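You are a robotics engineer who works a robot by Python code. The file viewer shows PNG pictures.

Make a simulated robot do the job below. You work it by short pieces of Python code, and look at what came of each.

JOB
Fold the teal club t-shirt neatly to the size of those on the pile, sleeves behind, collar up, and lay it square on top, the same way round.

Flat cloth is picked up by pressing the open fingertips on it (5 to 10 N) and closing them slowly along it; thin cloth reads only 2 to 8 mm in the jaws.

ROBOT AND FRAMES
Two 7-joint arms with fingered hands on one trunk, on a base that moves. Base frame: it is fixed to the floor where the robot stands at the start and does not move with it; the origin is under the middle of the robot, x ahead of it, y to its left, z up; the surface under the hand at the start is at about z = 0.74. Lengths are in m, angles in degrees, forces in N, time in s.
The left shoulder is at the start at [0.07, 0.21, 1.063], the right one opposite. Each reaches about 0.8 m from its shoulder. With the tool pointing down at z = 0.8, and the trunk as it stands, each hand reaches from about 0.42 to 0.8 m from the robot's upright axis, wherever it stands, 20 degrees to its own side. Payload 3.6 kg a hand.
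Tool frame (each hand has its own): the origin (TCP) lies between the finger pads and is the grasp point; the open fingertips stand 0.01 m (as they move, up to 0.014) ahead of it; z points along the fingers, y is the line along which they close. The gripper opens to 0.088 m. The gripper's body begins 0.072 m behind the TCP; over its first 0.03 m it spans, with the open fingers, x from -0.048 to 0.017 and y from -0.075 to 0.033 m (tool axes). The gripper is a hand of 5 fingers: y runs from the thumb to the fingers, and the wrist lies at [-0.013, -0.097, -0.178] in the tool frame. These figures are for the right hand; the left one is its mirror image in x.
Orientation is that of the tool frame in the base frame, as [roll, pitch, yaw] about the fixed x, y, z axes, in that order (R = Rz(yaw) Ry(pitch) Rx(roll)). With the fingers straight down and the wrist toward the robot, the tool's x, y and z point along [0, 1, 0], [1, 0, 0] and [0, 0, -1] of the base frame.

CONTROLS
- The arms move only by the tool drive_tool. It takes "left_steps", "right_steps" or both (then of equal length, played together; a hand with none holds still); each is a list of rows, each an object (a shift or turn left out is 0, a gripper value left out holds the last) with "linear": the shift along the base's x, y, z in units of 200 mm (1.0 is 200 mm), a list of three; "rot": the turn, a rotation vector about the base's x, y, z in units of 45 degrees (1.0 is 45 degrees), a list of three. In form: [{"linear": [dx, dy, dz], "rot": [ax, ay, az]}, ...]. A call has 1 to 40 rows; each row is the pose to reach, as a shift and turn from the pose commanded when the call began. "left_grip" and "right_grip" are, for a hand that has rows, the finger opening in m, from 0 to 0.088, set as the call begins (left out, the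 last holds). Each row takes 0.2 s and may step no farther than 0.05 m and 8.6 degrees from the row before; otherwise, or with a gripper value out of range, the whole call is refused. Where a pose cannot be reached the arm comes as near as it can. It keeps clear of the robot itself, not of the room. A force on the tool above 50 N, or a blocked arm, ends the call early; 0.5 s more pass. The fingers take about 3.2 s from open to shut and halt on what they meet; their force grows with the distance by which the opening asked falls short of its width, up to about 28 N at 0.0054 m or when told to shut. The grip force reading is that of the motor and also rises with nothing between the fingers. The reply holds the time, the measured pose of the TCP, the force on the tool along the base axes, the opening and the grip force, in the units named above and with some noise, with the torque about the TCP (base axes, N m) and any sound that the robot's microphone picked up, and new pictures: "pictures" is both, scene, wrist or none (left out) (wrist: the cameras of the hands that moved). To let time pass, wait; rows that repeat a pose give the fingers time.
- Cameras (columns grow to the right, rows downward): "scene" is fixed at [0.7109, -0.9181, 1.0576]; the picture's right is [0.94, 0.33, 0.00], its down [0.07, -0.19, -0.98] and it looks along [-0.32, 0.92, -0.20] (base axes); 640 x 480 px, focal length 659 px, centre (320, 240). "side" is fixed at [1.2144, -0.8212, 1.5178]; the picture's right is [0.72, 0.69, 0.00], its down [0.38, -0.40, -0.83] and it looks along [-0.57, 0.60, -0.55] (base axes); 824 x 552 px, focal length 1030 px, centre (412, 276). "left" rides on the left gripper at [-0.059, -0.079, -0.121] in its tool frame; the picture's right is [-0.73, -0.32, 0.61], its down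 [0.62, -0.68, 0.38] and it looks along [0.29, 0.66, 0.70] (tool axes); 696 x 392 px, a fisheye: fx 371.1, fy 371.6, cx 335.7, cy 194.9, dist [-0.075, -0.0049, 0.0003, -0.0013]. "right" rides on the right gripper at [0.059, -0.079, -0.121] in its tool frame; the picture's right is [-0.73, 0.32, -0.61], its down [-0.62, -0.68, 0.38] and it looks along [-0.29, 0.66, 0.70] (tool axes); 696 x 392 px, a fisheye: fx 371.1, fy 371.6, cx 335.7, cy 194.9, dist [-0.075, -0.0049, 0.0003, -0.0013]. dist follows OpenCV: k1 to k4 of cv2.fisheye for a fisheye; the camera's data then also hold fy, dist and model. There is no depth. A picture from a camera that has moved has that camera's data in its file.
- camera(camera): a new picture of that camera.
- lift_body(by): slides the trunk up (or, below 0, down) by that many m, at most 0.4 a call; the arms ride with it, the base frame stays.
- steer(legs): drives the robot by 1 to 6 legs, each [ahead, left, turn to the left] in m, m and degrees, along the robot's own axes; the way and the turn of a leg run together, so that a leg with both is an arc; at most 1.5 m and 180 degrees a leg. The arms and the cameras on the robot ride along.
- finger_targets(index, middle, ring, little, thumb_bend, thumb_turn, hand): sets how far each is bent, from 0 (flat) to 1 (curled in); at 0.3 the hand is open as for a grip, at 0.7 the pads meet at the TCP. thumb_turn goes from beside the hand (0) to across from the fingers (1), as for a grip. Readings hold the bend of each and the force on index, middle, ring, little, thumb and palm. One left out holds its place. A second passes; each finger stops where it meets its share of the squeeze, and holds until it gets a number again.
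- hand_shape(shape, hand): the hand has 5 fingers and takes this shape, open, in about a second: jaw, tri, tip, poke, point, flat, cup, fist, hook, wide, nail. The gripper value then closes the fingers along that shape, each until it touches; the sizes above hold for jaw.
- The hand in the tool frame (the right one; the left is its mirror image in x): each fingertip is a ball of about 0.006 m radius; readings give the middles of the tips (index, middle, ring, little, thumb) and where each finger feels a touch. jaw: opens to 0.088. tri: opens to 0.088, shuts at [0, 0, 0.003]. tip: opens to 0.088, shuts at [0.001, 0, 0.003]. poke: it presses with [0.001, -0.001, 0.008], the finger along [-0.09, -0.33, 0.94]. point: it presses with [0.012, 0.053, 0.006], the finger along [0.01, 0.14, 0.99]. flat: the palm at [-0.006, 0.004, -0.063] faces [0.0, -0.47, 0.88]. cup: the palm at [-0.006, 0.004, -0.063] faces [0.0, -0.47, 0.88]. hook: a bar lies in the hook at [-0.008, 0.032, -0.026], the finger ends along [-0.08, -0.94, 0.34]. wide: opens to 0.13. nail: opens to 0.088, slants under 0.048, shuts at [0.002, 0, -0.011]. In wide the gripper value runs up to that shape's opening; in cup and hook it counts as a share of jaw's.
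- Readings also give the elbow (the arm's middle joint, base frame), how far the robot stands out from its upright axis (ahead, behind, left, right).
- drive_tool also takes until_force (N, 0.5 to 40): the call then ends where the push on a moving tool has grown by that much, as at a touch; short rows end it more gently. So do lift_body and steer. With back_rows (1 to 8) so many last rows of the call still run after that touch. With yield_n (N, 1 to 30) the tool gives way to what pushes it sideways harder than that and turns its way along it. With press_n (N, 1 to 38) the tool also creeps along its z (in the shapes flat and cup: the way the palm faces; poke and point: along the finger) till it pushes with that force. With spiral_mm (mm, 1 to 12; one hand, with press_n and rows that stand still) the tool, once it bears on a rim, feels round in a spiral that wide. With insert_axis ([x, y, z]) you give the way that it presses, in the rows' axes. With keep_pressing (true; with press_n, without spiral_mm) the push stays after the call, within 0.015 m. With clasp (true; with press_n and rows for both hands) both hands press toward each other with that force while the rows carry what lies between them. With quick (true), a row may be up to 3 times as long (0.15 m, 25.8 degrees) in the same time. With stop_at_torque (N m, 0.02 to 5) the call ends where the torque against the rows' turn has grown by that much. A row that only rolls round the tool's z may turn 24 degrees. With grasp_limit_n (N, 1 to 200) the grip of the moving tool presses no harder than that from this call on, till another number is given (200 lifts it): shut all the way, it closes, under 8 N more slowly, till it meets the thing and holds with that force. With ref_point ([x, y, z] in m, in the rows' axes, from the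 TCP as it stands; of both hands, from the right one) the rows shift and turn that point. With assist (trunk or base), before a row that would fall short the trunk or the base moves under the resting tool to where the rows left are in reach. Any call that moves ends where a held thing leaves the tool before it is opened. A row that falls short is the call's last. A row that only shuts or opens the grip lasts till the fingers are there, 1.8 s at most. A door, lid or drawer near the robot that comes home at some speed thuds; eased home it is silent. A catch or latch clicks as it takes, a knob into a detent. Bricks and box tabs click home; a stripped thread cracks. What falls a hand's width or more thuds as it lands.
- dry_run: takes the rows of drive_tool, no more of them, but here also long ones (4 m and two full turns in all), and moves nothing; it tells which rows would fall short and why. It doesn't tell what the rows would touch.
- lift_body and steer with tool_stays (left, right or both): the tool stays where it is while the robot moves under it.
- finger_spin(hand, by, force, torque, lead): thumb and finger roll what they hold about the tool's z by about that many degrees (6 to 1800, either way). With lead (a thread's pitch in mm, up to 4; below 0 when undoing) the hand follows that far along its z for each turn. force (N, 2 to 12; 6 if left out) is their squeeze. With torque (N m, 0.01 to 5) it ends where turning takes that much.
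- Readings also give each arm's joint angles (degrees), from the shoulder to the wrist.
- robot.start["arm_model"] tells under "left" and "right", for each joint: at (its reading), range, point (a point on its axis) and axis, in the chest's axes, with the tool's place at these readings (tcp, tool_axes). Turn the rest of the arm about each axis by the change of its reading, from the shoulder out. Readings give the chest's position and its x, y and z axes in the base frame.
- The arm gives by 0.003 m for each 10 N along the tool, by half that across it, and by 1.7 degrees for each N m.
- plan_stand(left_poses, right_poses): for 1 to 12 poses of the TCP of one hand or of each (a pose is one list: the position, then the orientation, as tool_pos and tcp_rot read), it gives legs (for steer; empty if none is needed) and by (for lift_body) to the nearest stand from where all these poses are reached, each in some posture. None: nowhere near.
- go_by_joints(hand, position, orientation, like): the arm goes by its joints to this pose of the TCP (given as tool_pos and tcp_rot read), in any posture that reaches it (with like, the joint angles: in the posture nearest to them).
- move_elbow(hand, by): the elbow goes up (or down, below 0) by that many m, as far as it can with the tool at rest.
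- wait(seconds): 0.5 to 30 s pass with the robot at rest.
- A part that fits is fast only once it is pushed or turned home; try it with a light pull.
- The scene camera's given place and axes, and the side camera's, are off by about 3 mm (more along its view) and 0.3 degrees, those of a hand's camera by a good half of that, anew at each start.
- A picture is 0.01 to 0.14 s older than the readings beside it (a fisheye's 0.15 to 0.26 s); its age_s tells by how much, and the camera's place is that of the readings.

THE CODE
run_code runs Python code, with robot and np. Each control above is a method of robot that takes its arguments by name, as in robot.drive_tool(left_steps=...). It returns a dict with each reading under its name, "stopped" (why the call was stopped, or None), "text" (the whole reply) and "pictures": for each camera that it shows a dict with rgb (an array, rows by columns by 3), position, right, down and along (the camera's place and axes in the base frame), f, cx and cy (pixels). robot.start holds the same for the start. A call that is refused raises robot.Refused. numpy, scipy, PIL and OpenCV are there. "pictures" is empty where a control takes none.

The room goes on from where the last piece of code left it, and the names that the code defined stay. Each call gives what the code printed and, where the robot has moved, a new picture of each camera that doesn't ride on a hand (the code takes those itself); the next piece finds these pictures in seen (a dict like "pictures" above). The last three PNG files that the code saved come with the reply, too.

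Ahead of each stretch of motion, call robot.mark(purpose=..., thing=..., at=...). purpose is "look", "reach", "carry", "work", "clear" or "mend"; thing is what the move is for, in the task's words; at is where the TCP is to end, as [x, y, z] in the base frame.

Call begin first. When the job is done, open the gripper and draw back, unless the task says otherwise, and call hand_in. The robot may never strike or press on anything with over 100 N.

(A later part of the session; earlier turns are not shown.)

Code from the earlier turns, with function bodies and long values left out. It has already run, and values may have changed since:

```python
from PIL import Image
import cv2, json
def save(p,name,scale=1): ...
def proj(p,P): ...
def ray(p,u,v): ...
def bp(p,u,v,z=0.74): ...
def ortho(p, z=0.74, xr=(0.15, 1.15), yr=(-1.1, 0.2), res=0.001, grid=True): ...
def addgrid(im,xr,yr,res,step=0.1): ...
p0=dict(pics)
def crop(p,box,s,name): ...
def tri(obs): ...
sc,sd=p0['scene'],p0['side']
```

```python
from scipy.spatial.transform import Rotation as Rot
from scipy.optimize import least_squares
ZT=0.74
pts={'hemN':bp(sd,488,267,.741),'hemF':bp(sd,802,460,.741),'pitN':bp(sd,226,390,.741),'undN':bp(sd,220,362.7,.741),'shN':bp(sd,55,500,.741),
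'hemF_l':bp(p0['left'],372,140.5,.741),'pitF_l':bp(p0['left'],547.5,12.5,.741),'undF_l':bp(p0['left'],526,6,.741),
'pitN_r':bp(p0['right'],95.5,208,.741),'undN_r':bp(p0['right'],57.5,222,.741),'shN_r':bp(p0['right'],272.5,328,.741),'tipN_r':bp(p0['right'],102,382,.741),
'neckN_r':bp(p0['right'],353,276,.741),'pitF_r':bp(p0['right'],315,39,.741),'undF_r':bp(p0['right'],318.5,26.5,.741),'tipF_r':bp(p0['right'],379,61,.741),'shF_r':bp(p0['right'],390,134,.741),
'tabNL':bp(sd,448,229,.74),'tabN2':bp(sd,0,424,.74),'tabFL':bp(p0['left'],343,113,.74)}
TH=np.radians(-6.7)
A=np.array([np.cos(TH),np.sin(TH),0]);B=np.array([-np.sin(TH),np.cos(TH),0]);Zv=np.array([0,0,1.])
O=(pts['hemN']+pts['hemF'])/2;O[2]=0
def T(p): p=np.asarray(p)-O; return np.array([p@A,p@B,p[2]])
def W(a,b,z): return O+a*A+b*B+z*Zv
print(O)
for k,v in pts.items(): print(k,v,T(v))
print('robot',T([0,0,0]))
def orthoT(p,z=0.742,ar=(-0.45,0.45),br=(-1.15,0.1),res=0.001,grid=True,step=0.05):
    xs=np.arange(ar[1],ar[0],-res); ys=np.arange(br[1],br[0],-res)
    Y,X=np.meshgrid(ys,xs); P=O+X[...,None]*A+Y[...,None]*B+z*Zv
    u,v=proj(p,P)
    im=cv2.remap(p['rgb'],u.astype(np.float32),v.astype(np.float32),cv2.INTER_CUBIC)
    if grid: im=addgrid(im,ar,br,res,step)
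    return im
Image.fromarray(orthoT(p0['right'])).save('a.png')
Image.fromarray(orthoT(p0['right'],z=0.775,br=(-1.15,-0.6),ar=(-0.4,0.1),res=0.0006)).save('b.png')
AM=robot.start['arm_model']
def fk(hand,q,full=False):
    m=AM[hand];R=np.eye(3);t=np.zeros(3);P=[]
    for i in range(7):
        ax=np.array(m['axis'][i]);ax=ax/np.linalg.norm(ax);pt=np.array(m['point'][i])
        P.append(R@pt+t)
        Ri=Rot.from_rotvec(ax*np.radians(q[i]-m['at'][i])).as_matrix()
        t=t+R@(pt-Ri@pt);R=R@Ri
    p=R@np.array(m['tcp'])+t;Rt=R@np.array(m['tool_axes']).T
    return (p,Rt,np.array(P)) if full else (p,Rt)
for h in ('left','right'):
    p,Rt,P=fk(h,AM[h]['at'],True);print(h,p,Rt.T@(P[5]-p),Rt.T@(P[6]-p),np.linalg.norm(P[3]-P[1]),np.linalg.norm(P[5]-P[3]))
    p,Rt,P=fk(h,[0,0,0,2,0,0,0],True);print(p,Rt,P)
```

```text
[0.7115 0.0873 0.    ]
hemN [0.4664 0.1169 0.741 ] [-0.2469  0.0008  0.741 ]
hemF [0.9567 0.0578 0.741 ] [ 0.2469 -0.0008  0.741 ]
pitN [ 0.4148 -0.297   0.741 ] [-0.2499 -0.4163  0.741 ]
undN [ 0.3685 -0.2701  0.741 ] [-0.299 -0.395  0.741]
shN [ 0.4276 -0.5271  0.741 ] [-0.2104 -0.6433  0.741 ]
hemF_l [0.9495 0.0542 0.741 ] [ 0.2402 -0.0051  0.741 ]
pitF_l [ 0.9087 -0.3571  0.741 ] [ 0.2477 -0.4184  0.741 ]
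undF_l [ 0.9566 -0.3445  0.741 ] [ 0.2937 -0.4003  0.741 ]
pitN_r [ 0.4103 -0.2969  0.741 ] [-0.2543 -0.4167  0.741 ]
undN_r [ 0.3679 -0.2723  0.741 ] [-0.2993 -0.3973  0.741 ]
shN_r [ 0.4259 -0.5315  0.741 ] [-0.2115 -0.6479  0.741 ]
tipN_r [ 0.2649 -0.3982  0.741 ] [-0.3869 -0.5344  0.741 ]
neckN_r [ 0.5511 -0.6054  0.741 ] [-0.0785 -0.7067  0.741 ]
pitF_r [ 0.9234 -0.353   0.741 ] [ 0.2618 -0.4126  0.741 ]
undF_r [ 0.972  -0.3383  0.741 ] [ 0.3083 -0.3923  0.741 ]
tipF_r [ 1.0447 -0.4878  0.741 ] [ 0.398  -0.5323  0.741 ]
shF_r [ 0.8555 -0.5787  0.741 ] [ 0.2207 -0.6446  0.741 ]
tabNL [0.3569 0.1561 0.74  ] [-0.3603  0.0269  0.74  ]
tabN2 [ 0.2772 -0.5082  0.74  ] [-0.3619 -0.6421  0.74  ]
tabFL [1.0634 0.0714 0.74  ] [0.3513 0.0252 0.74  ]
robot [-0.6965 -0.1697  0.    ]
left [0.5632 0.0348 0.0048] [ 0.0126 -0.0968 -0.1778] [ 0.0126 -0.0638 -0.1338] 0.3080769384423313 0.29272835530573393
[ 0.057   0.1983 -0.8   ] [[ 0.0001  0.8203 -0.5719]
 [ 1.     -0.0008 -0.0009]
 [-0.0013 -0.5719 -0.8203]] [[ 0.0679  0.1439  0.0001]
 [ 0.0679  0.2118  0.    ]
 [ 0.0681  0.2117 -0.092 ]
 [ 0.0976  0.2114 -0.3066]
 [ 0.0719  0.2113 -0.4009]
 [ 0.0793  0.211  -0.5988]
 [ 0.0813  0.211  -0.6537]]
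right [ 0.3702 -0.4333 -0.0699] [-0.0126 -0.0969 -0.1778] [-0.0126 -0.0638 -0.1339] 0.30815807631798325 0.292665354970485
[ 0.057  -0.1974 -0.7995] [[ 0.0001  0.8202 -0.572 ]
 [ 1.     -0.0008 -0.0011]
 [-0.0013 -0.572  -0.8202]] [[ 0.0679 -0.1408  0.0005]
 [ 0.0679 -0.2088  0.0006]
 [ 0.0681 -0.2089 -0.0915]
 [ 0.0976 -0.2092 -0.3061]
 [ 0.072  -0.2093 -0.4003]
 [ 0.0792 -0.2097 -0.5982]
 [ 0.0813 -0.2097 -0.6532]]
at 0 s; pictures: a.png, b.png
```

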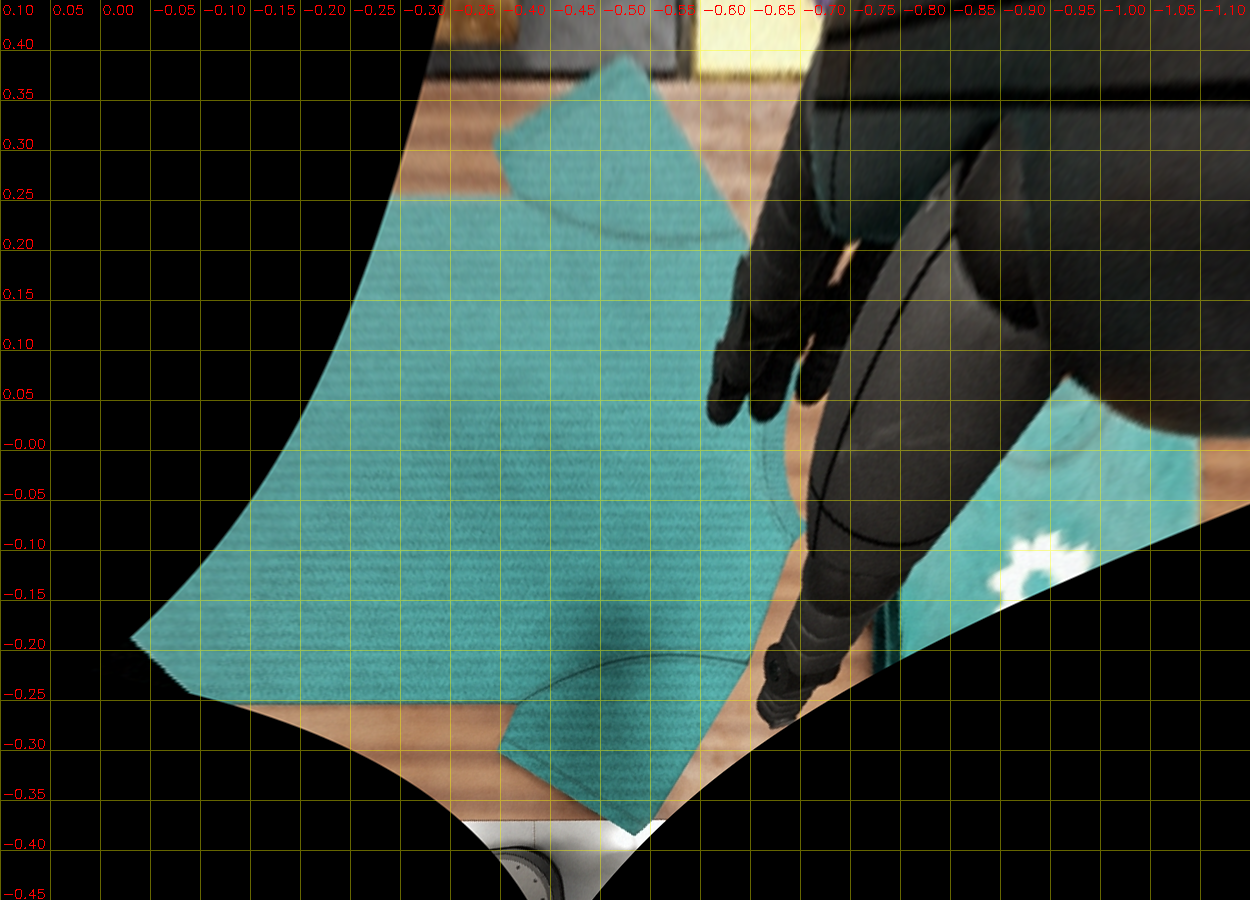

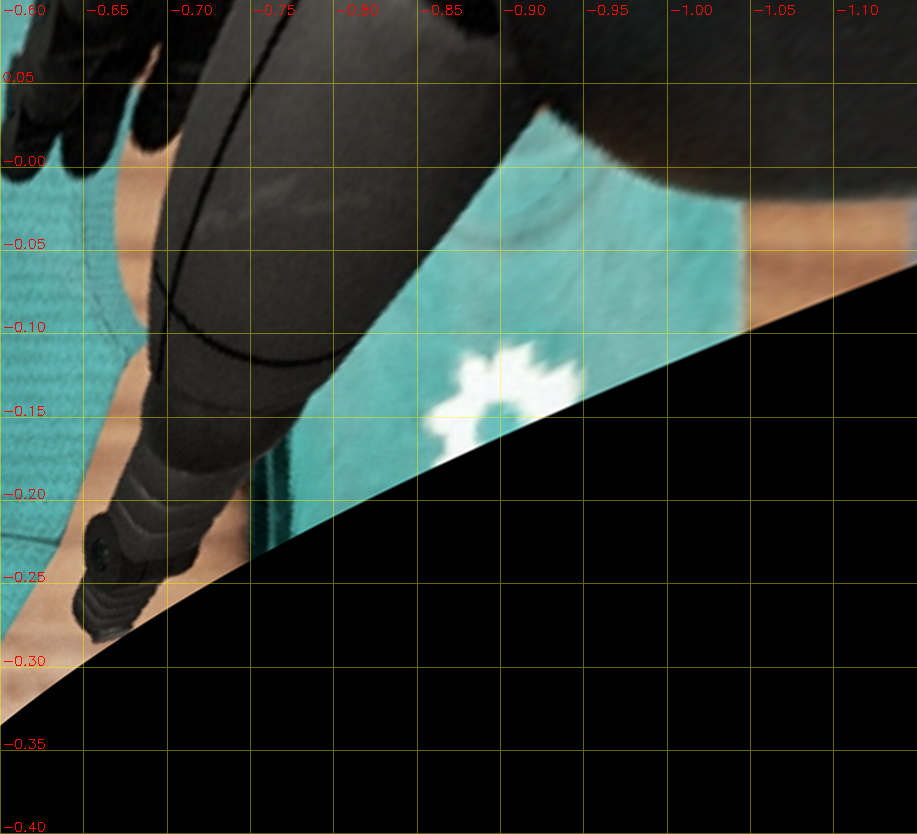

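```python
from scipy.spatial.transform import Slerp
R0=np.stack([B,A,-Zv],1)
def rv(ax,deg): return Rot.from_rotvec(np.asarray(ax,float)*np.radians(deg)).as_matrix()
def RT(yaw=0,pitch=0,roll=0):
    # pitch>0: fingers point forward (tool +y side); roll about closing axis; then yaw about vertical
    return rv(Zv,yaw)@rv(B,-pitch)@rv(A,roll)@R0
S={'r':robot.start}
def upd(r):
    if 'left_tool_pos' in r: S['r']=r
    return r
def cur(h):
    r=S['r']; return np.array(r[h+'_tool_pos']),Rot.from_euler('xyz',r[h+'_tcp_rot'],degrees=True).as_matrix()
def rows(h,poses,base=None):
    p,R=cur(h) if base is None else base
    return [{'linear':[float(x) for x in (np.asarray(q)-p)/0.2],'rot':[float(x) for x in np.degrees(Rot.from_matrix(Q@R.T).as_rotvec())/45]} for q,Q in poses]
def stand():
    x,y,h=S['r']['robot x, y, heading']; return np.array([x,y,0.]),h
def virt(poses,st,dz=0):
    # poses as seen from hypothetical stand st=(a,b,heading rel. table), mapped to the present stand
    c,h=stand(); c2=W(st[0],st[1],0); h2=st[2]+np.degrees(TH)
    M=rv(Zv,h-h2)
    return [(c+M@(q-c2)-dz*Zv,M@Q) for q,Q in poses]
def dry(L=None,R=None,st=None,dz=0):
    kw={}
    if L: kw['left_steps']=rows('left',virt(L,st,dz) if st else L)
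    if R: kw['right_steps']=rows('right',virt(R,st,dz) if st else R)
    return robot.dry_run(**kw)
def arc(a0,b0,af,n,z0=0.752,z1=0.762,hk=0.8,p0_=0,p1=0,db=0):
    out=[];r=af-a0
    for i in range(1,n+1):
        t=i/n;ph=np.pi*t
        out.append((W(af-r*np.cos(ph),b0+db*np.sin(ph),z0+(z1-z0)*t+hk*abs(r)*np.sin(ph)),RT(pitch=p0_+(p1-p0_)*t)))
    return out
for st in [(-0.655,-0.27,0),(-0.62,-0.27,0),(-0.58,-0.27,0)]:
  for p1 in (0,-25):
    L=[(W(-0.22,-0.03,0.85),RT()),(W(-0.22,-0.03,0.752),RT())]+arc(-0.22,-0.03,-0.135,10,p1=p1)
    R=[(W(-0.33,-0.51,0.85),RT()),(W(-0.33,-0.51,0.752),RT())]+arc(-0.33,-0.51,-0.135,10,p1=p1)
    print(st,p1,dry(L,R,st)['text'])
```

```text
(-0.655, -0.27, 0) 0 right hand would fall short: row 1, 2, 3, 4, 5, 10, 11, 12 (row 1: joint 4 at its end (1 is at the shoulder); short by 0.133 m and 0.0 degrees; another posture of the arm reaches the last pose; with assist the robot looks for a place from which the rows are in reach)
left fingertips at the last pose, as now bent (base frame): [[0.656, 0.233, 0.761], [0.657, 0.247, 0.76], [0.657, 0.261, 0.763], [0.655, 0.274, 0.779], [0.557, 0.238, 0.762]]
right fingertips at the last pose, as now bent (base frame): [[0.765, -0.238, 0.761], [0.766, -0.252, 0.76], [0.766, -0.266, 0.763], [0.764, -0.279, 0.779], [0.666, -0.242, 0.762]]
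(-0.655, -0.27, 0) -25 right hand would fall short: row 1, 2, 3, 4, 5, 9, 10, 11, 12 (row 1: joint 4 at its end (1 is at the shoulder); short by 0.133 m and 0.0 degrees; no clear posture reaches the last pose from here; it does with the base 0.1 m ahead and 0.0 to the left; it does with the tool turned by [0.0, -30.0, 0.0] degrees about the base axes; with assist the robot looks for a place from which the rows are in reach)
left fingertips at the last pose, as now bent (base frame): [[0.651, 0.233, 0.74], [0.651, 0.247, 0.739], [0.653, 0.261, 0.742], [0.658, 0.274, 0.757], [0.562, 0.238, 0.783]]
right fingertips at the last pose, as now bent (base frame): [[0.759, -0.238, 0.74], [0.76, -0.252, 0.739], [0.761, -0.266, 0.742], [0.766, -0.279, 0.757], [0.67, -0.242, 0.783]]
(-0.62, -0.27, 0) 0 right hand would fall short: row 1, 2, 3, 4, 5, 6, 11, 12 (row 1: joint 4 at its end (1 is at the shoulder); short by 0.152 m and 0.0 degrees; another posture of the arm reaches the last pose; with assist the robot looks for a place from which the rows are in reach)
left fingertips at the last pose, as now bent (base frame): [[0.621, 0.233, 0.761], [0.622, 0.247, 0.76], [0.622, 0.261, 0.763], [0.62, 0.274, 0.779], [0.522, 0.238, 0.762]]
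right fingertips at the last pose, as now bent (base frame): [[0.73, -0.238, 0.761], [0.731, -0.252, 0.76], [0.731, -0.266, 0.763], [0.729, -0.279, 0.779], [0.631, -0.242, 0.762]]
(-0.62, -0.27, 0) -25 right hand would fall short: row 1, 2, 3, 4, 5, 10, 11, 12 (row 1: joint 4 at its end (1 is at the shoulder); short by 0.152 m and 0.0 degrees; the last pose is in reach with the trunk moved by -0.05 m; with assist the robot looks for a place from which the rows are in reach)
left fingertips at the last pose, as now bent (base frame): [[0.616, 0.233, 0.74], [0.616, 0.247, 0.739], [0.618, 0.261, 0.742], [0.623, 0.274, 0.757], [0.527, 0.238, 0.783]]
right fingertips at the last pose, as now bent (base frame): [[0.724, -0.238, 0.74], [0.725, -0.252, 0.739], [0.726, -0.266, 0.742], [0.731, -0.279, 0.757], [0.635, -0.242, 0.783]]
(-0.58, -0.27, 0) 0 left hand would fall short: row 1, 2, 3, 4, 5 (row 1: joint 4 at its end (1 is at the shoulder); short by 0.078 m and 0.0 degrees; another posture of the arm reaches the last pose; with assist the robot looks for a place from which the rows are in reach)
right hand would fall short: row 1, 2, 3, 4, 5, 6, 7, 12 (row 1: joint 4, 6 at its end (1 is at the shoulder); short by 0.173 m and 0.0 degrees; another posture of the arm reaches the last pose; with assist the robot looks for a place from which the rows are in reach)
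left fingertips at the last pose, as now bent (base frame): [[0.581, 0.233, 0.761], [0.582, 0.247, 0.76], [0.582, 0.261, 0.763], [0.58, 0.274, 0.779], [0.482, 0.238, 0.762]]
right fingertips at the last pose, as now bent (base frame): [[0.69, -0.238, 0.761], [0.691, -0.252, 0.76], [0.691, -0.266, 0.763], [0.689, -0.279, 0.779], [0.591, -0.242, 0.762]]
(-0.58, -0.27, 0) -25 left hand would fall short: row 1, 2, 3, 4 (row 1: joint 4 at its end (1 is at the shoulder); short by 0.078 m and 0.0 degrees; another posture of the arm reaches the last pose; with assist the robot looks for a place from which the rows are in reach)
right hand would fall short: row 1, 2, 3, 4, 5, 6, 11, 12 (row 1: joint 4, 6 at its end (1 is at the shoulder); short by 0.173 m and 0.0 degrees; another posture of the arm reaches the last pose; with assist the robot looks for a place from which the rows are in reach)
left fingertips at the last pose, as now bent (base frame): [[0.576, 0.233, 0.74], [0.576, 0.247, 0.739], [0.578, 0.261, 0.742], [0.583, 0.274, 0.757], [0.487, 0.238, 0.783]]
right fingertips at the last pose, as now bent (base frame): [[0.684, -0.238, 0.74], [0.685, -0.252, 0.739], [0.686, -0.266, 0.742], [0.691, -0.279, 0.757], [0.595, -0.242, 0.783]]
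at 0 s; pictures: scene, side
```

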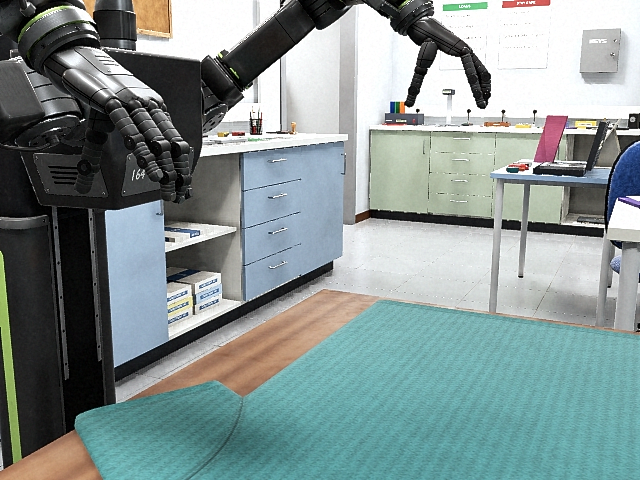

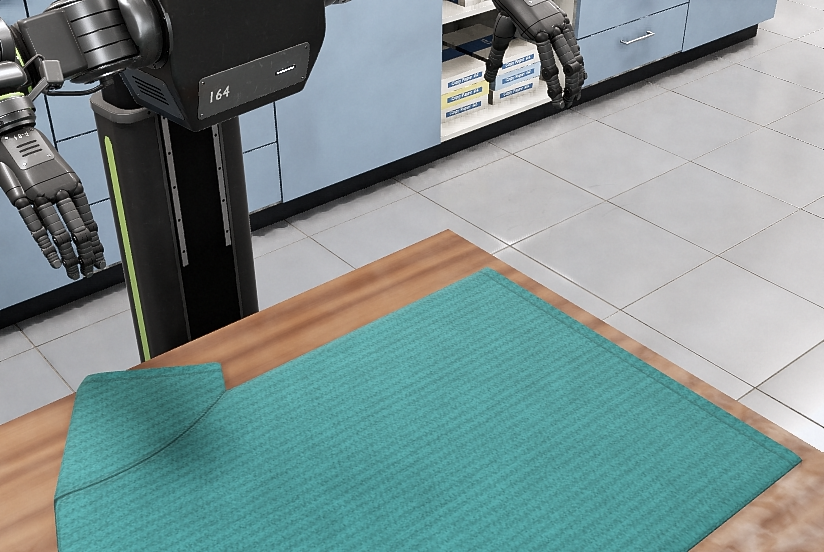

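```python
def short(t): return ' | '.join(l.split(';')[0]+(';'+l.split(';')[1] if ';' in l else '') for l in t.split('\n') if 'fall short' in l or 'reach' in l)
L=[(W(-0.22,-0.03,0.85),RT()),(W(-0.22,-0.03,0.752),RT())]+arc(-0.22,-0.03,-0.135,10)
R=[(W(-0.33,-0.51,0.82),RT()),(W(-0.33,-0.51,0.752),RT())]+arc(-0.33,-0.51,-0.135,10,hk=0.7)
print('here',short(dry(L,R)['text']))
for st in [(-0.68,-0.17,0),(-0.65,-0.17,0),(-0.65,-0.12,0),(-0.62,-0.12,0),(-0.66,-0.15,-10)]:
  for dz in (0,0.07):
    print(st,dz,short(dry(L,R,st,dz)['text']))
```

```text
here right hand would fall short: row 11, 12 (row 11: joint 1, 2 at its end (1 is at the shoulder); short by 0.04 m and 0.0 degrees
(-0.68, -0.17, 0) 0 right hand would fall short: row 10, 11, 12 (row 10: joint 1, 2 at its end (1 is at the shoulder); short by 0.018 m and 0.0 degrees
(-0.68, -0.17, 0) 0.07 right hand would fall short: row 12 (row 12: the arm is stretched; short by 0.042 m and 0.0 degrees
(-0.65, -0.17, 0) 0 right hand would fall short: row 1, 2, 3, 11, 12 (row 1: joint 4 at its end (1 is at the shoulder); short by 0.057 m and 0.0 degrees
(-0.65, -0.17, 0) 0.07 every row is in reach
(-0.65, -0.12, 0) 0 right hand would fall short: row 11, 12 (row 11: joint 1, 2 at its end (1 is at the shoulder); short by 0.037 m and 0.0 degrees
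(-0.65, -0.12, 0) 0.07 right hand would fall short: row 12 (row 12: the arm is stretched; short by 0.011 m and 0.0 degrees
(-0.62, -0.12, 0) 0 right hand would fall short: row 1, 11, 12 (row 1: joint 4 at its end (1 is at the shoulder); short by 0.011 m and 0.0 degrees
(-0.62, -0.12, 0) 0.07 every row is in reach
(-0.66, -0.15, -10) 0 right hand would fall short: row 9, 10, 11, 12 (row 9: joint 1, 2 at its end (1 is at the shoulder); short by 0.014 m and 0.0 degrees
(-0.66, -0.15, -10) 0.07 right hand would fall short: row 9, 10, 11, 12 (row 9: joint 1, 2 at its end (1 is at the shoulder); short by 0.045 m and 0.0 degrees
at 0 s; pictures: scene, side
```

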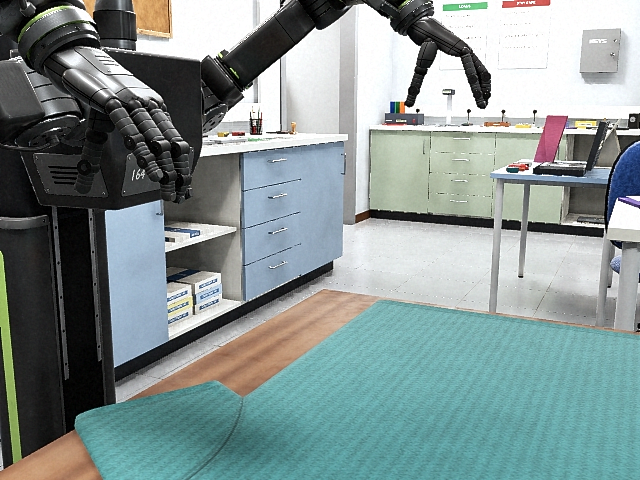

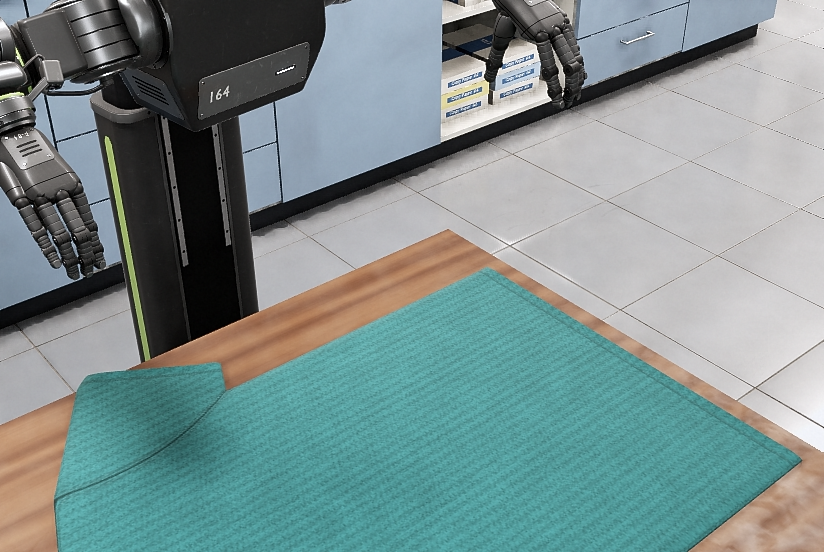

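```python
def _rod(ax,t):
    K=np.array([[0,-ax[2],ax[1]],[ax[2],0,-ax[0]],[-ax[1],ax[0],0]]);return np.eye(3)+np.sin(t)*K+(1-np.cos(t))*K@K
_M={h:dict(ax=np.array(AM[h]['axis'])/np.linalg.norm(AM[h]['axis'],axis=1)[:,None],pt=np.array(AM[h]['point']),at=np.array(AM[h]['at']),tcp=np.array(AM[h]['tcp']),Rt=np.array(AM[h]['tool_axes']).T,rng=np.array(AM[h]['range'])) for h in AM}
def fkj(h,q):
    m=_M[h];R=np.eye(3);t=np.zeros(3);P=[];X=[]
    for i in range(7):
        P.append(R@m['pt'][i]+t);X.append(R@m['ax'][i])
        Ri=_rod(m['ax'][i],np.radians(q[i]-m['at'][i]));t=t+R@(m['pt'][i]-Ri@m['pt'][i]);R=R@Ri
    p=R@m['tcp']+t;P=np.array(P);X=np.array(X)
    J=np.vstack([np.cross(X,p-P).T,X.T])
    return p,R@m['Rt'],P,J
def ik(h,p,R,q0,it=60,cen=0.02):
    m=_M[h];q=np.array(q0,float);lo,hi=m['rng'].T;mid=(lo+hi)/2;half=(hi-lo)/2
    for k in range(it):
        pp,RR,P,J=fkj(h,q)
        e=np.r_[p-pp,0.3*Rot.from_matrix(R@RR.T).as_rotvec()];J=J*np.array([1,1,1,.3,.3,.3])[:,None]
        s=(q-mid)/half
        Jp=J.T@np.linalg.inv(J@J.T+1e-4*np.eye(6))
        dq=Jp@e
        if k<it-8: dq=dq+(np.eye(7)-np.linalg.pinv(J)@J)@(-cen*10*s**5/np.radians(half))
        n=np.abs(dq).max()
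        if n>0.3: dq*=0.3/n
        q=np.clip(q+np.degrees(dq),lo+1,hi-1)
    pp,RR,P,J=fkj(h,q)
    return q,np.linalg.norm(p-pp)+0.3*np.linalg.norm(Rot.from_matrix(R@RR.T).as_rotvec()),np.min(np.minimum(q-lo,hi-q)),P
def tochest(pose,st,dz):
    c=W(st[0],st[1],1.0627+dz);M=rv(Zv,-(st[2]+np.degrees(TH)))
    return M@(pose[0]-c),M@pose[1]
QN={'right':[0,40,30,100,40,-40,0],'left':[0,40,-30,100,-40,40,0]}
def track(h,poses,st,dz,q0=None,pr=True):
    q=np.array(QN[h] if q0 is None else q0,float);out=[]
    for ps in poses:
        q,e,mg,P=ik(h,*tochest(ps,st,dz),q)
        out.append((q,e,mg,P))
        if pr: print(h[0],T(ps[0]).round(3),q.round(0),'err %.3f mg %.0f'%(e,mg),'elb',P[3].round(2))
    return out
track('right',R,(-0.65,-0.17,0),0.07);track('left',L,(-0.65,-0.17,0),0.07);
```

```text
r [-0.33 -0.51  0.82] [-45.  47.  28. 142.  38. -64.  25.] err 0.000 mg 2 elb [-0.05 -0.44 -0.16]
r [-0.33  -0.51   0.752] [-42.  42.  17. 133.  29. -55.  21.] err 0.000 mg 11 elb [-0.06 -0.42 -0.18]
r [-0.32  -0.51   0.795] [-43.  48.  22. 138.  34. -60.  27.] err 0.000 mg 6 elb [-0.04 -0.45 -0.16]
r [-0.293 -0.51   0.834] [-41.  61.  24. 138.  40. -62.  36.] err 0.000 mg 6 elb [-0.   -0.48 -0.12]
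r [-0.25  -0.51   0.865] [-32.  76.  18. 133.  46. -60.  45.] err 0.000 mg 11 elb [ 0.06 -0.51 -0.07]
r [-0.195 -0.51   0.886] [-32. 110.   8. 124.  50. -38.  69.] err 0.000 mg 20 elb [ 0.15 -0.5   0.08]
r [-0.135 -0.51   0.894] [-44. 121.  18. 112.  59. -30.  68.] err 0.000 mg 22 elb [ 0.2  -0.47  0.1 ]
r [-0.075 -0.51   0.888] [-55. 130.  25.  97.  72. -25.  59.] err 0.000 mg 11 elb [ 0.25 -0.44  0.1 ]
r [-0.02  -0.51   0.869] [-65. 138.  29.  81.  90. -20.  45.] err 0.006 mg 1 elb [ 0.29 -0.4   0.08]
r [ 0.023 -0.51   0.84 ] [-65. 146.  25.  66. 118. -15.  23.] err 0.135 mg 1 elb [ 0.32 -0.37  0.09]
r [ 0.05  -0.51   0.803] [-65. 146.  27.  58. 130. -14.  12.] err 0.263 mg 1 elb [ 0.32 -0.37  0.09]
r [ 0.06  -0.51   0.762] [-65. 146.  27.  56. 131. -10.  11.] err 0.349 mg 1 elb [ 0.32 -0.37  0.09]
l [-0.22 -0.03  0.85] [  80.   51. -102.  133.   33.  -79.   92.] err 0.000 mg 2 elb [ 0.28  0.43 -0.04]
l [-0.22  -0.03   0.752] [  65.   48. -105.  122.   18.  -72.   94.] err 0.000 mg 9 elb [ 0.27  0.42 -0.1 ]
l [-0.216 -0.03   0.774] [  70.   48. -107.  125.   22.  -72.   95.] err 0.000 mg 9 elb [ 0.28  0.42 -0.08]
l [-0.204 -0.03   0.794] [  77.   48. -109.  125.   26.  -71.   95.] err 0.000 mg 10 elb [ 0.29  0.42 -0.06]
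l [-0.185 -0.03   0.81 ] [  82.   47. -111.  123.   31.  -69.   94.] err 0.000 mg 12 elb [ 0.29  0.42 -0.04]
l [-0.161 -0.03   0.821] [  84.   45. -110.  119.   35.  -67.   91.] err 0.000 mg 14 elb [ 0.3   0.41 -0.03]
l [-0.135 -0.03   0.825] [  85.   44. -108.  113.   38.  -65.   87.] err 0.000 mg 16 elb [ 0.31  0.4  -0.03]
l [-0.109 -0.03   0.823] [  83.   42. -106.  107.   40.  -62.   83.] err 0.000 mg 19 elb [ 0.31  0.4  -0.04]
l [-0.085 -0.03   0.814] [  80.   40. -103.  100.   41.  -60.   79.] err 0.000 mg 21 elb [ 0.32  0.39 -0.05]
l [-0.066 -0.03   0.8  ] [  76.   38. -100.   94.   40.  -58.   75.] err 0.000 mg 23 elb [ 0.32  0.38 -0.07]
l [-0.054 -0.03   0.782] [ 72.  36. -96.  89.  39. -57.  72.] err 0.000 mg 24 elb [ 0.32  0.37 -0.08]
l [-0.05  -0.03   0.762] [ 68.  34. -94.  85.  37. -55.  70.] err 0.000 mg 26 elb [ 0.32  0.36 -0.1 ]
at 0 s; pictures: none, as the robot has not moved
```

```python
crop(p0['scene'],(40,370,180,470),8,'a.png')
crop(p0['side'],(40,345,180,445),8,'b.png')
crop(p0['right'],(50,320,170,392),9,'c.png')
```

```text
at 0 s; pictures: a.png, b.png, c.png
```

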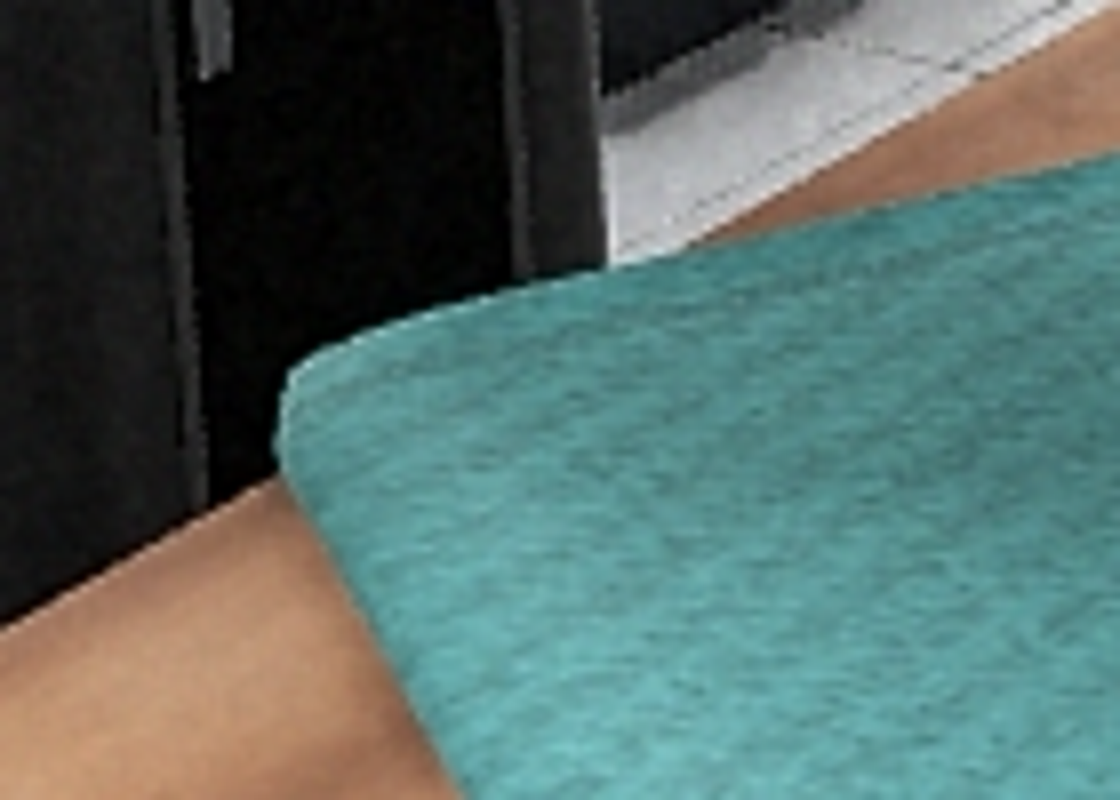

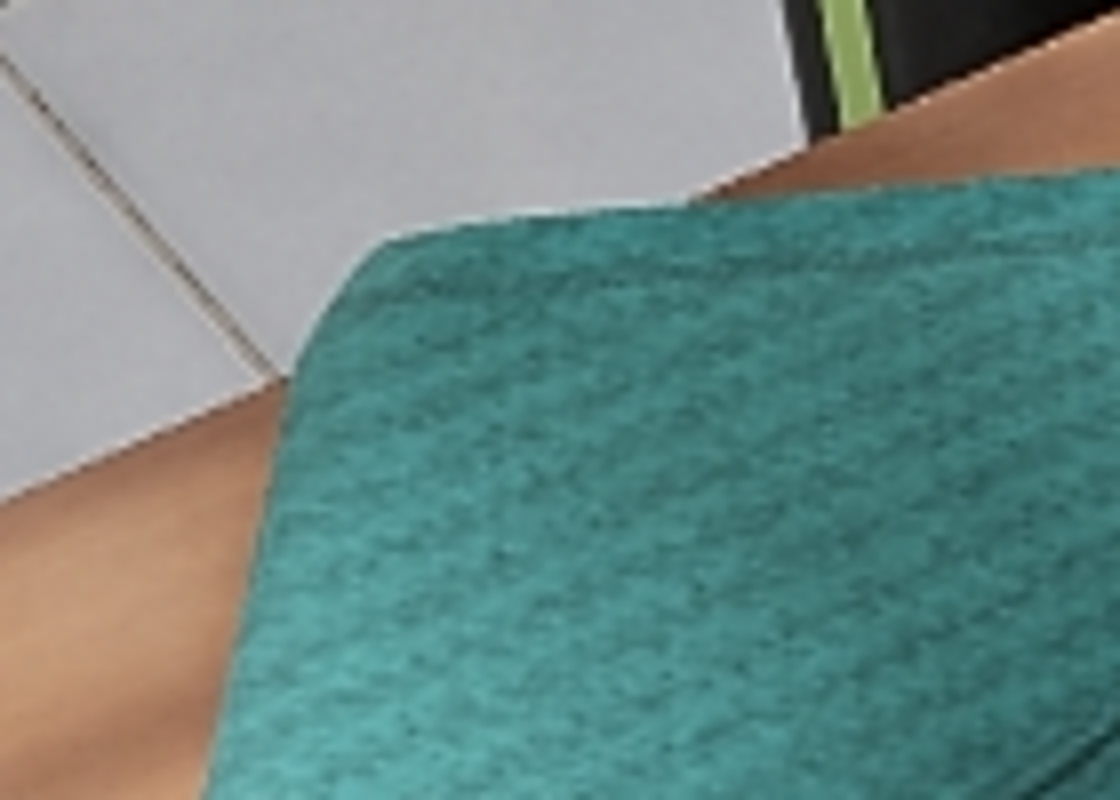

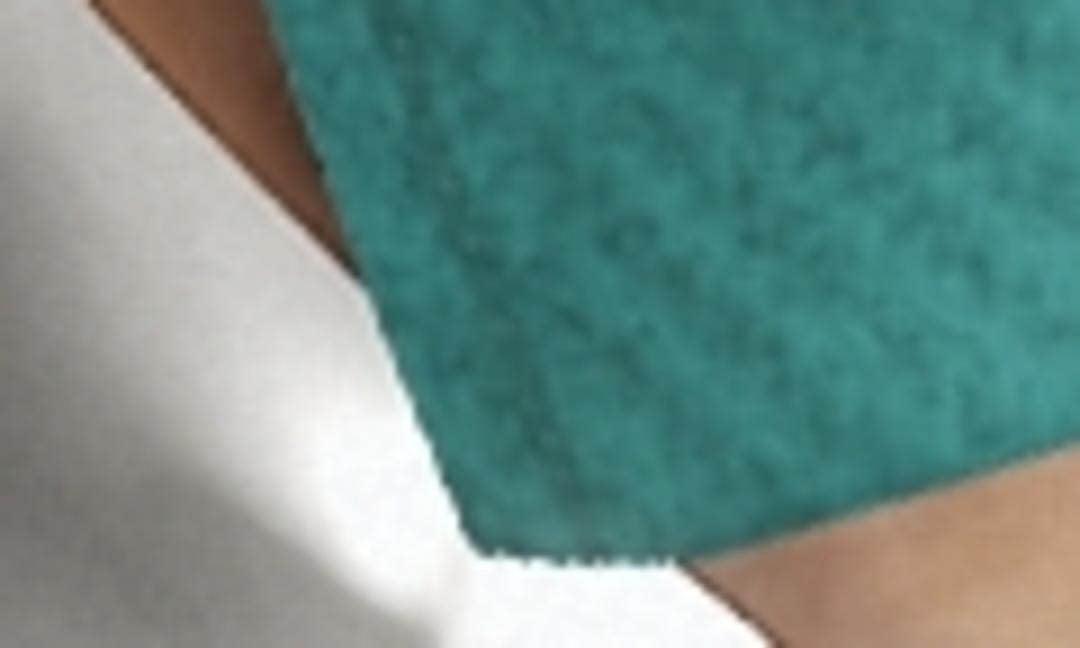

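```python
def leg_to(st):
    c,h=stand();c2=W(st[0],st[1],0);h2=st[2]+np.degrees(TH);th=np.radians(h2-h)
    d=(rv(Zv,-h)@(c2-c))[:2]
    V=np.eye(2) if abs(th)<1e-4 else np.array([[np.sin(th),-(1-np.cos(th))],[1-np.cos(th),np.sin(th)]])/th
    l=np.linalg.solve(V,d);return [float(l[0]),float(l[1]),float(h2-h)]
def show(r,keys=('tool_pos','tcp_rot','ft_force','opening','gripper_force','finger forces')):
    print('t',r.get('time'),'stopped',r.get('stopped'),'stand',T(stand()[0])[:2].round(3),round(stand()[1]-np.degrees(TH),1),'chest z',r['chest position'][2])
    for h in ('left','right'):
        p,R=cur(h)
        print(h,'T',T(p).round(4),'rot',np.degrees(Rot.from_matrix(R@R0.T).as_rotvec()).round(1),'F',r[h+'_ft_force'],'op',r[h+'_opening'],'gf',r[h+'_gripper_force'],'ff',r[h+'_finger forces'],'q',np.round(r[h+'_joint angles']))
def cam(c):
    p=robot.camera(camera=c)['pictures'][c];return p
robot.mark(purpose='reach',thing='near sleeve and hem corner of the teal t-shirt',at=[float(x) for x in W(-0.33,-0.51,0.76)])
lg=leg_to((-0.645,-0.17,0));print(lg)
r=upd(robot.steer(legs=[lg]));show(r)
r=upd(robot.lift_body(by=0.07));show(r)
p1={c:cam(c) for c in ('left','right')}
save(p1['right'],'a.png',2)
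Image.fromarray(orthoT(p1['right'],z=0.775,br=(-1.2,-0.55),ar=(-0.45,0.15),res=0.0006)).save('b.png')
```

```text
[0.048758987146032134, -0.002134390829062158, -6.5]
t 1.7 stopped None stand [-0.646 -0.168] -0.1 chest z 1.0627
left T [-0.0809 -0.1358  1.0661] rot [0.1 0.1 0.2] F [-0.1, 0.1, 0.1] op 0.0878 gf 0.1 ff [0.1, 0.0, 0.0, 0.0, 0.0, 0.1] q [ 133.   19. -115.   89.  -84.   67. -112.]
right T [-0.2728 -0.6044  0.9906] rot [ 0.2 -0.   0.1] F [0.3, 0.3, 0.2] op 0.0878 gf 0.1 ff [0.0, 0.0, 0.1, 0.0, 0.0, 0.0] q [-62.  74.  90. 124.  87. -81.  19.]
t 3.0 stopped None stand [-0.646 -0.168] -0.1 chest z 1.1321
left T [-0.0805 -0.1358  1.1352] rot [0.1 0.2 0.2] F [0.2, -0.4, -0.5] op 0.0878 gf 0.0 ff [0.0, 0.0, 0.0, 0.0, 0.0, 0.0] q [ 133.   19. -115.   89.  -84.   67. -112.]
right T [-0.2722 -0.605   1.0598] rot [0.2 0.1 0.1] F [0.6, 0.1, -0.6] op 0.0878 gf 0.1 ff [0.0, 0.1, 0.0, 0.0, 0.0, 0.0] q [-63.  74.  90. 124.  87. -81.  19.]
at 3 s; pictures: scene, side, a.png, b.png
```

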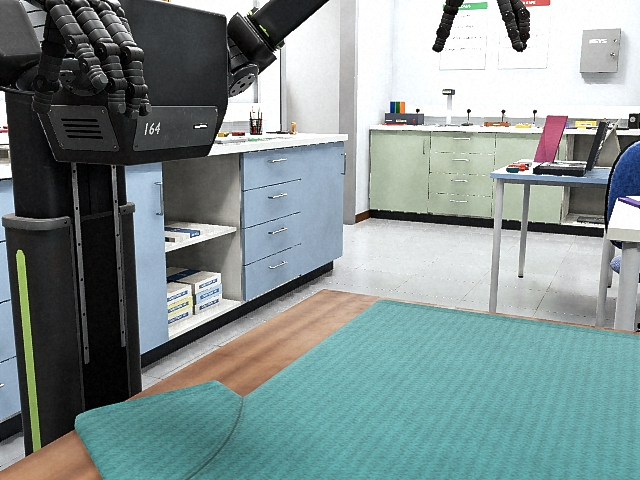

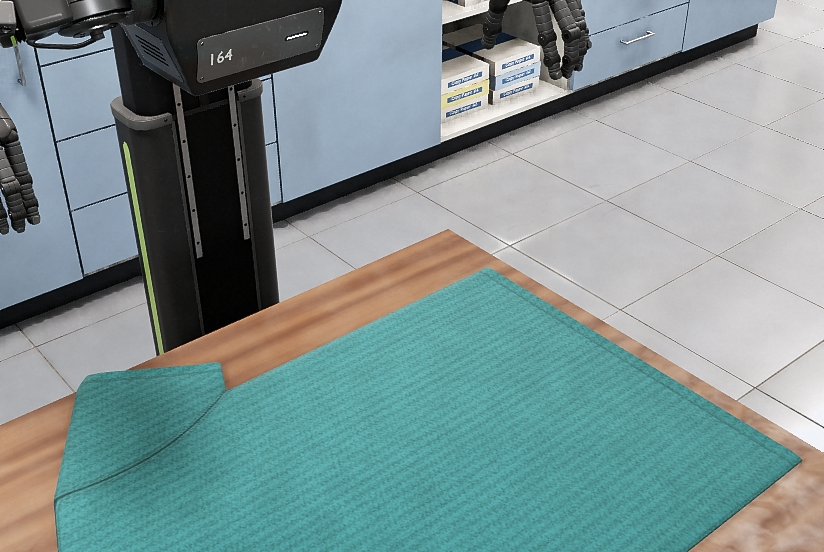

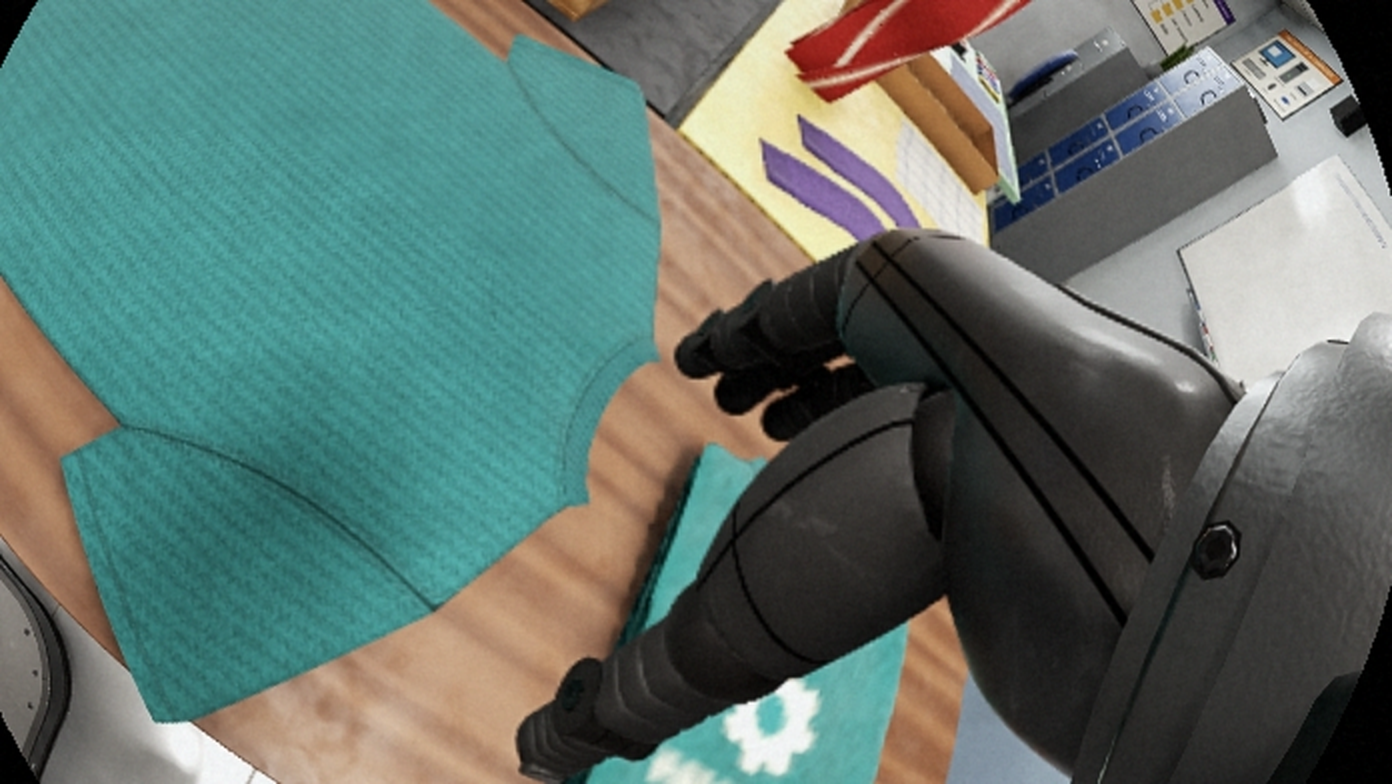

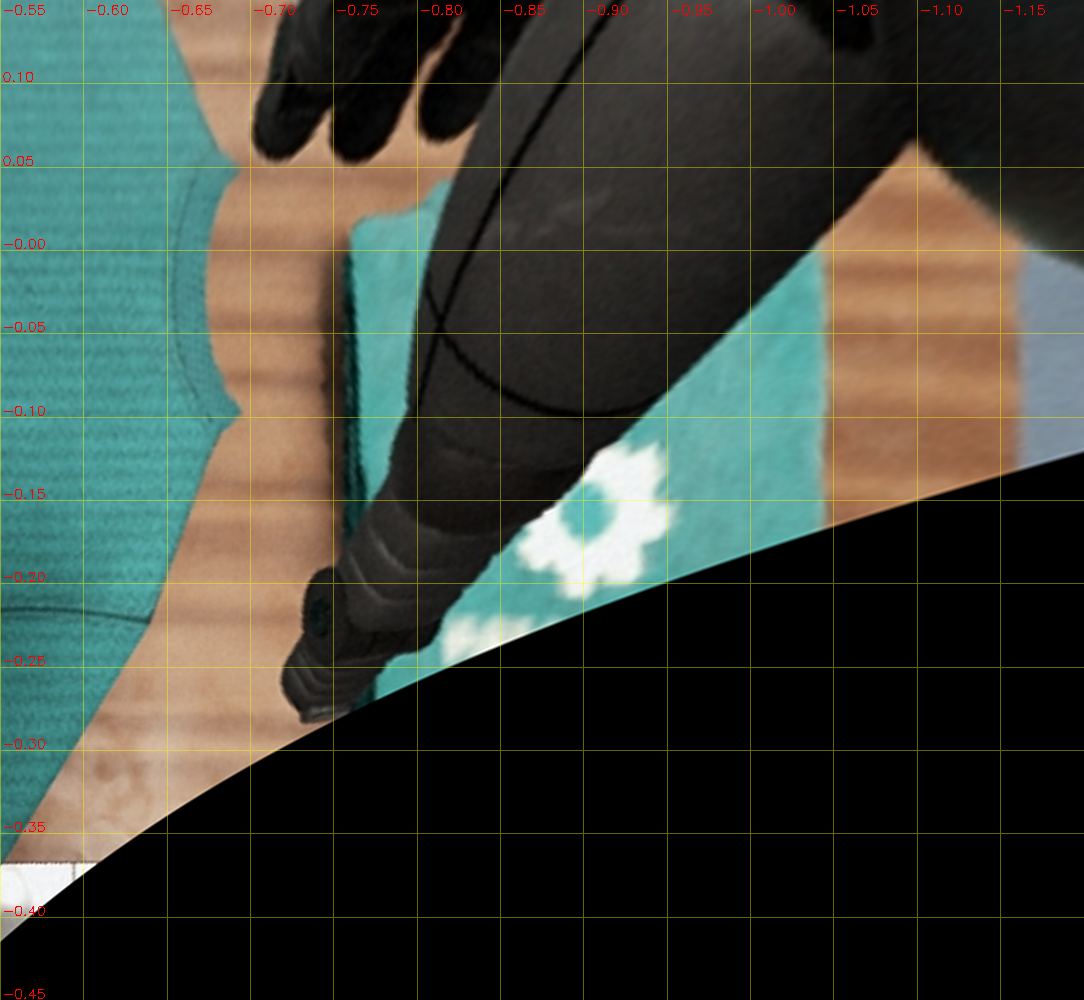

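```python
from scipy.interpolate import PchipInterpolator, CubicSpline
def ease(t,k=0.6): return (1-k)*t+k*(0.5-0.5*np.cos(np.pi*t))
def path(start,wps,n,ts=None,k=0.6):
    ps=[start]+list(wps);P=np.array([p for p,_ in ps]);Rs=Rot.from_matrix(np.array([R for _,R in ps]))
    if ts is None:
        d=np.linalg.norm(np.diff(P,axis=0),axis=1)+0.3*np.array([(Rs[i+1]*Rs[i].inv()).magnitude() for i in range(len(ps)-1)])+1e-6
        ts=np.r_[0,np.cumsum(d)]/d.sum()
    Pt=np.array([T(p) for p in P]);f=PchipInterpolator(ts,Pt);sl=Slerp(ts,Rs)
    tt=np.clip(ease(np.arange(1,n+1)/n,k),0,1)
    return [(W(*f(t)),sl(t).as_matrix()) for t in tt]
def maxstep(start,ps):
    ps=[start]+ps
    return round(max(np.linalg.norm(ps[i+1][0]-ps[i][0]) for i in range(len(ps)-1)),4),round(max(np.degrees(Rot.from_matrix(ps[i+1][1]@ps[i][1].T).magnitude()) for i in range(len(ps)-1)),1)
def go(L=None,R=None,**kw):
    if L: kw['left_steps']=rows('left',L)
    if R: kw['right_steps']=rows('right',R)
    r=upd(robot.drive_tool(**kw));show(r);return r
def hold(n,hands=('left','right'),**kw):
    for h in hands: kw[h+'_steps']=[{'linear':[0,0,0]}]*n
    r=upd(robot.drive_tool(**kw));show(r);return r
def mark(p,t,at): robot.mark(purpose=p,thing=t,at=[float(x) for x in at])
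La=path(cur('left'),[(W(-0.21,-0.04,0.87),RT()),(W(-0.219,-0.032,0.785),RT())],13)
Ra=path(cur('right'),[(W(-0.315,-0.53,0.86),RT()),(W(-0.331,-0.515,0.785),RT())],13)
print(maxstep(cur('left'),La),maxstep(cur('right'),Ra))
def swing(a0,a1,b0,n,z0,z1,hk=0.8,db=0,b1=None,R0_=None,R1_=None,k=0.5):
    out=[];c=(a0+a1)/2;r=(a1-a0)/2;b1=b0 if b1 is None else b1
    sl=Slerp([0,1],Rot.from_matrix(np.array([RT() if R0_ is None else R0_,RT() if R1_ is None else R1_])))
    for i in range(1,n+1):
        t=float(np.clip(ease(i/n,k),0,1));ph=np.pi*t
        out.append((W(c-r*np.cos(ph),b0+(b1-b0)*t+db*np.sin(ph),z0+(z1-z0)*t+hk*abs(r)*np.sin(ph)),sl(t).as_matrix()))
    return out
Ls=swing(-0.203,-0.085,-0.032,20,0.752,0.76,hk=0.95);Rs=swing(-0.315,0.027,-0.515,20,0.752,0.76,hk=0.8,db=-0.012)
print(dry(La+[(W(-0.219,-0.032,0.752),RT())]+Ls,Ra+[(W(-0.331,-0.515,0.752),RT())]+Rs)['text'])
Image.fromarray(orthoT(p1['right'],br=(-0.8,-0.2),ar=(-0.45,0.45),res=0.0008)).save('a.png')
```

```text
(np.float64(0.0404), np.float64(0.0)) (np.float64(0.0304), np.float64(0.0))
every row is in reach
left fingertips at the last pose, as now bent (base frame): [[0.671, 0.056, 0.759], [0.674, 0.07, 0.758], [0.675, 0.084, 0.761], [0.675, 0.097, 0.777], [0.573, 0.072, 0.76]]
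right fingertips at the last pose, as now bent (base frame): [[0.727, -0.426, 0.759], [0.726, -0.441, 0.758], [0.725, -0.454, 0.761], [0.721, -0.467, 0.777], [0.628, -0.42, 0.76]]
at 3 s; pictures: scene, side, a.png
```

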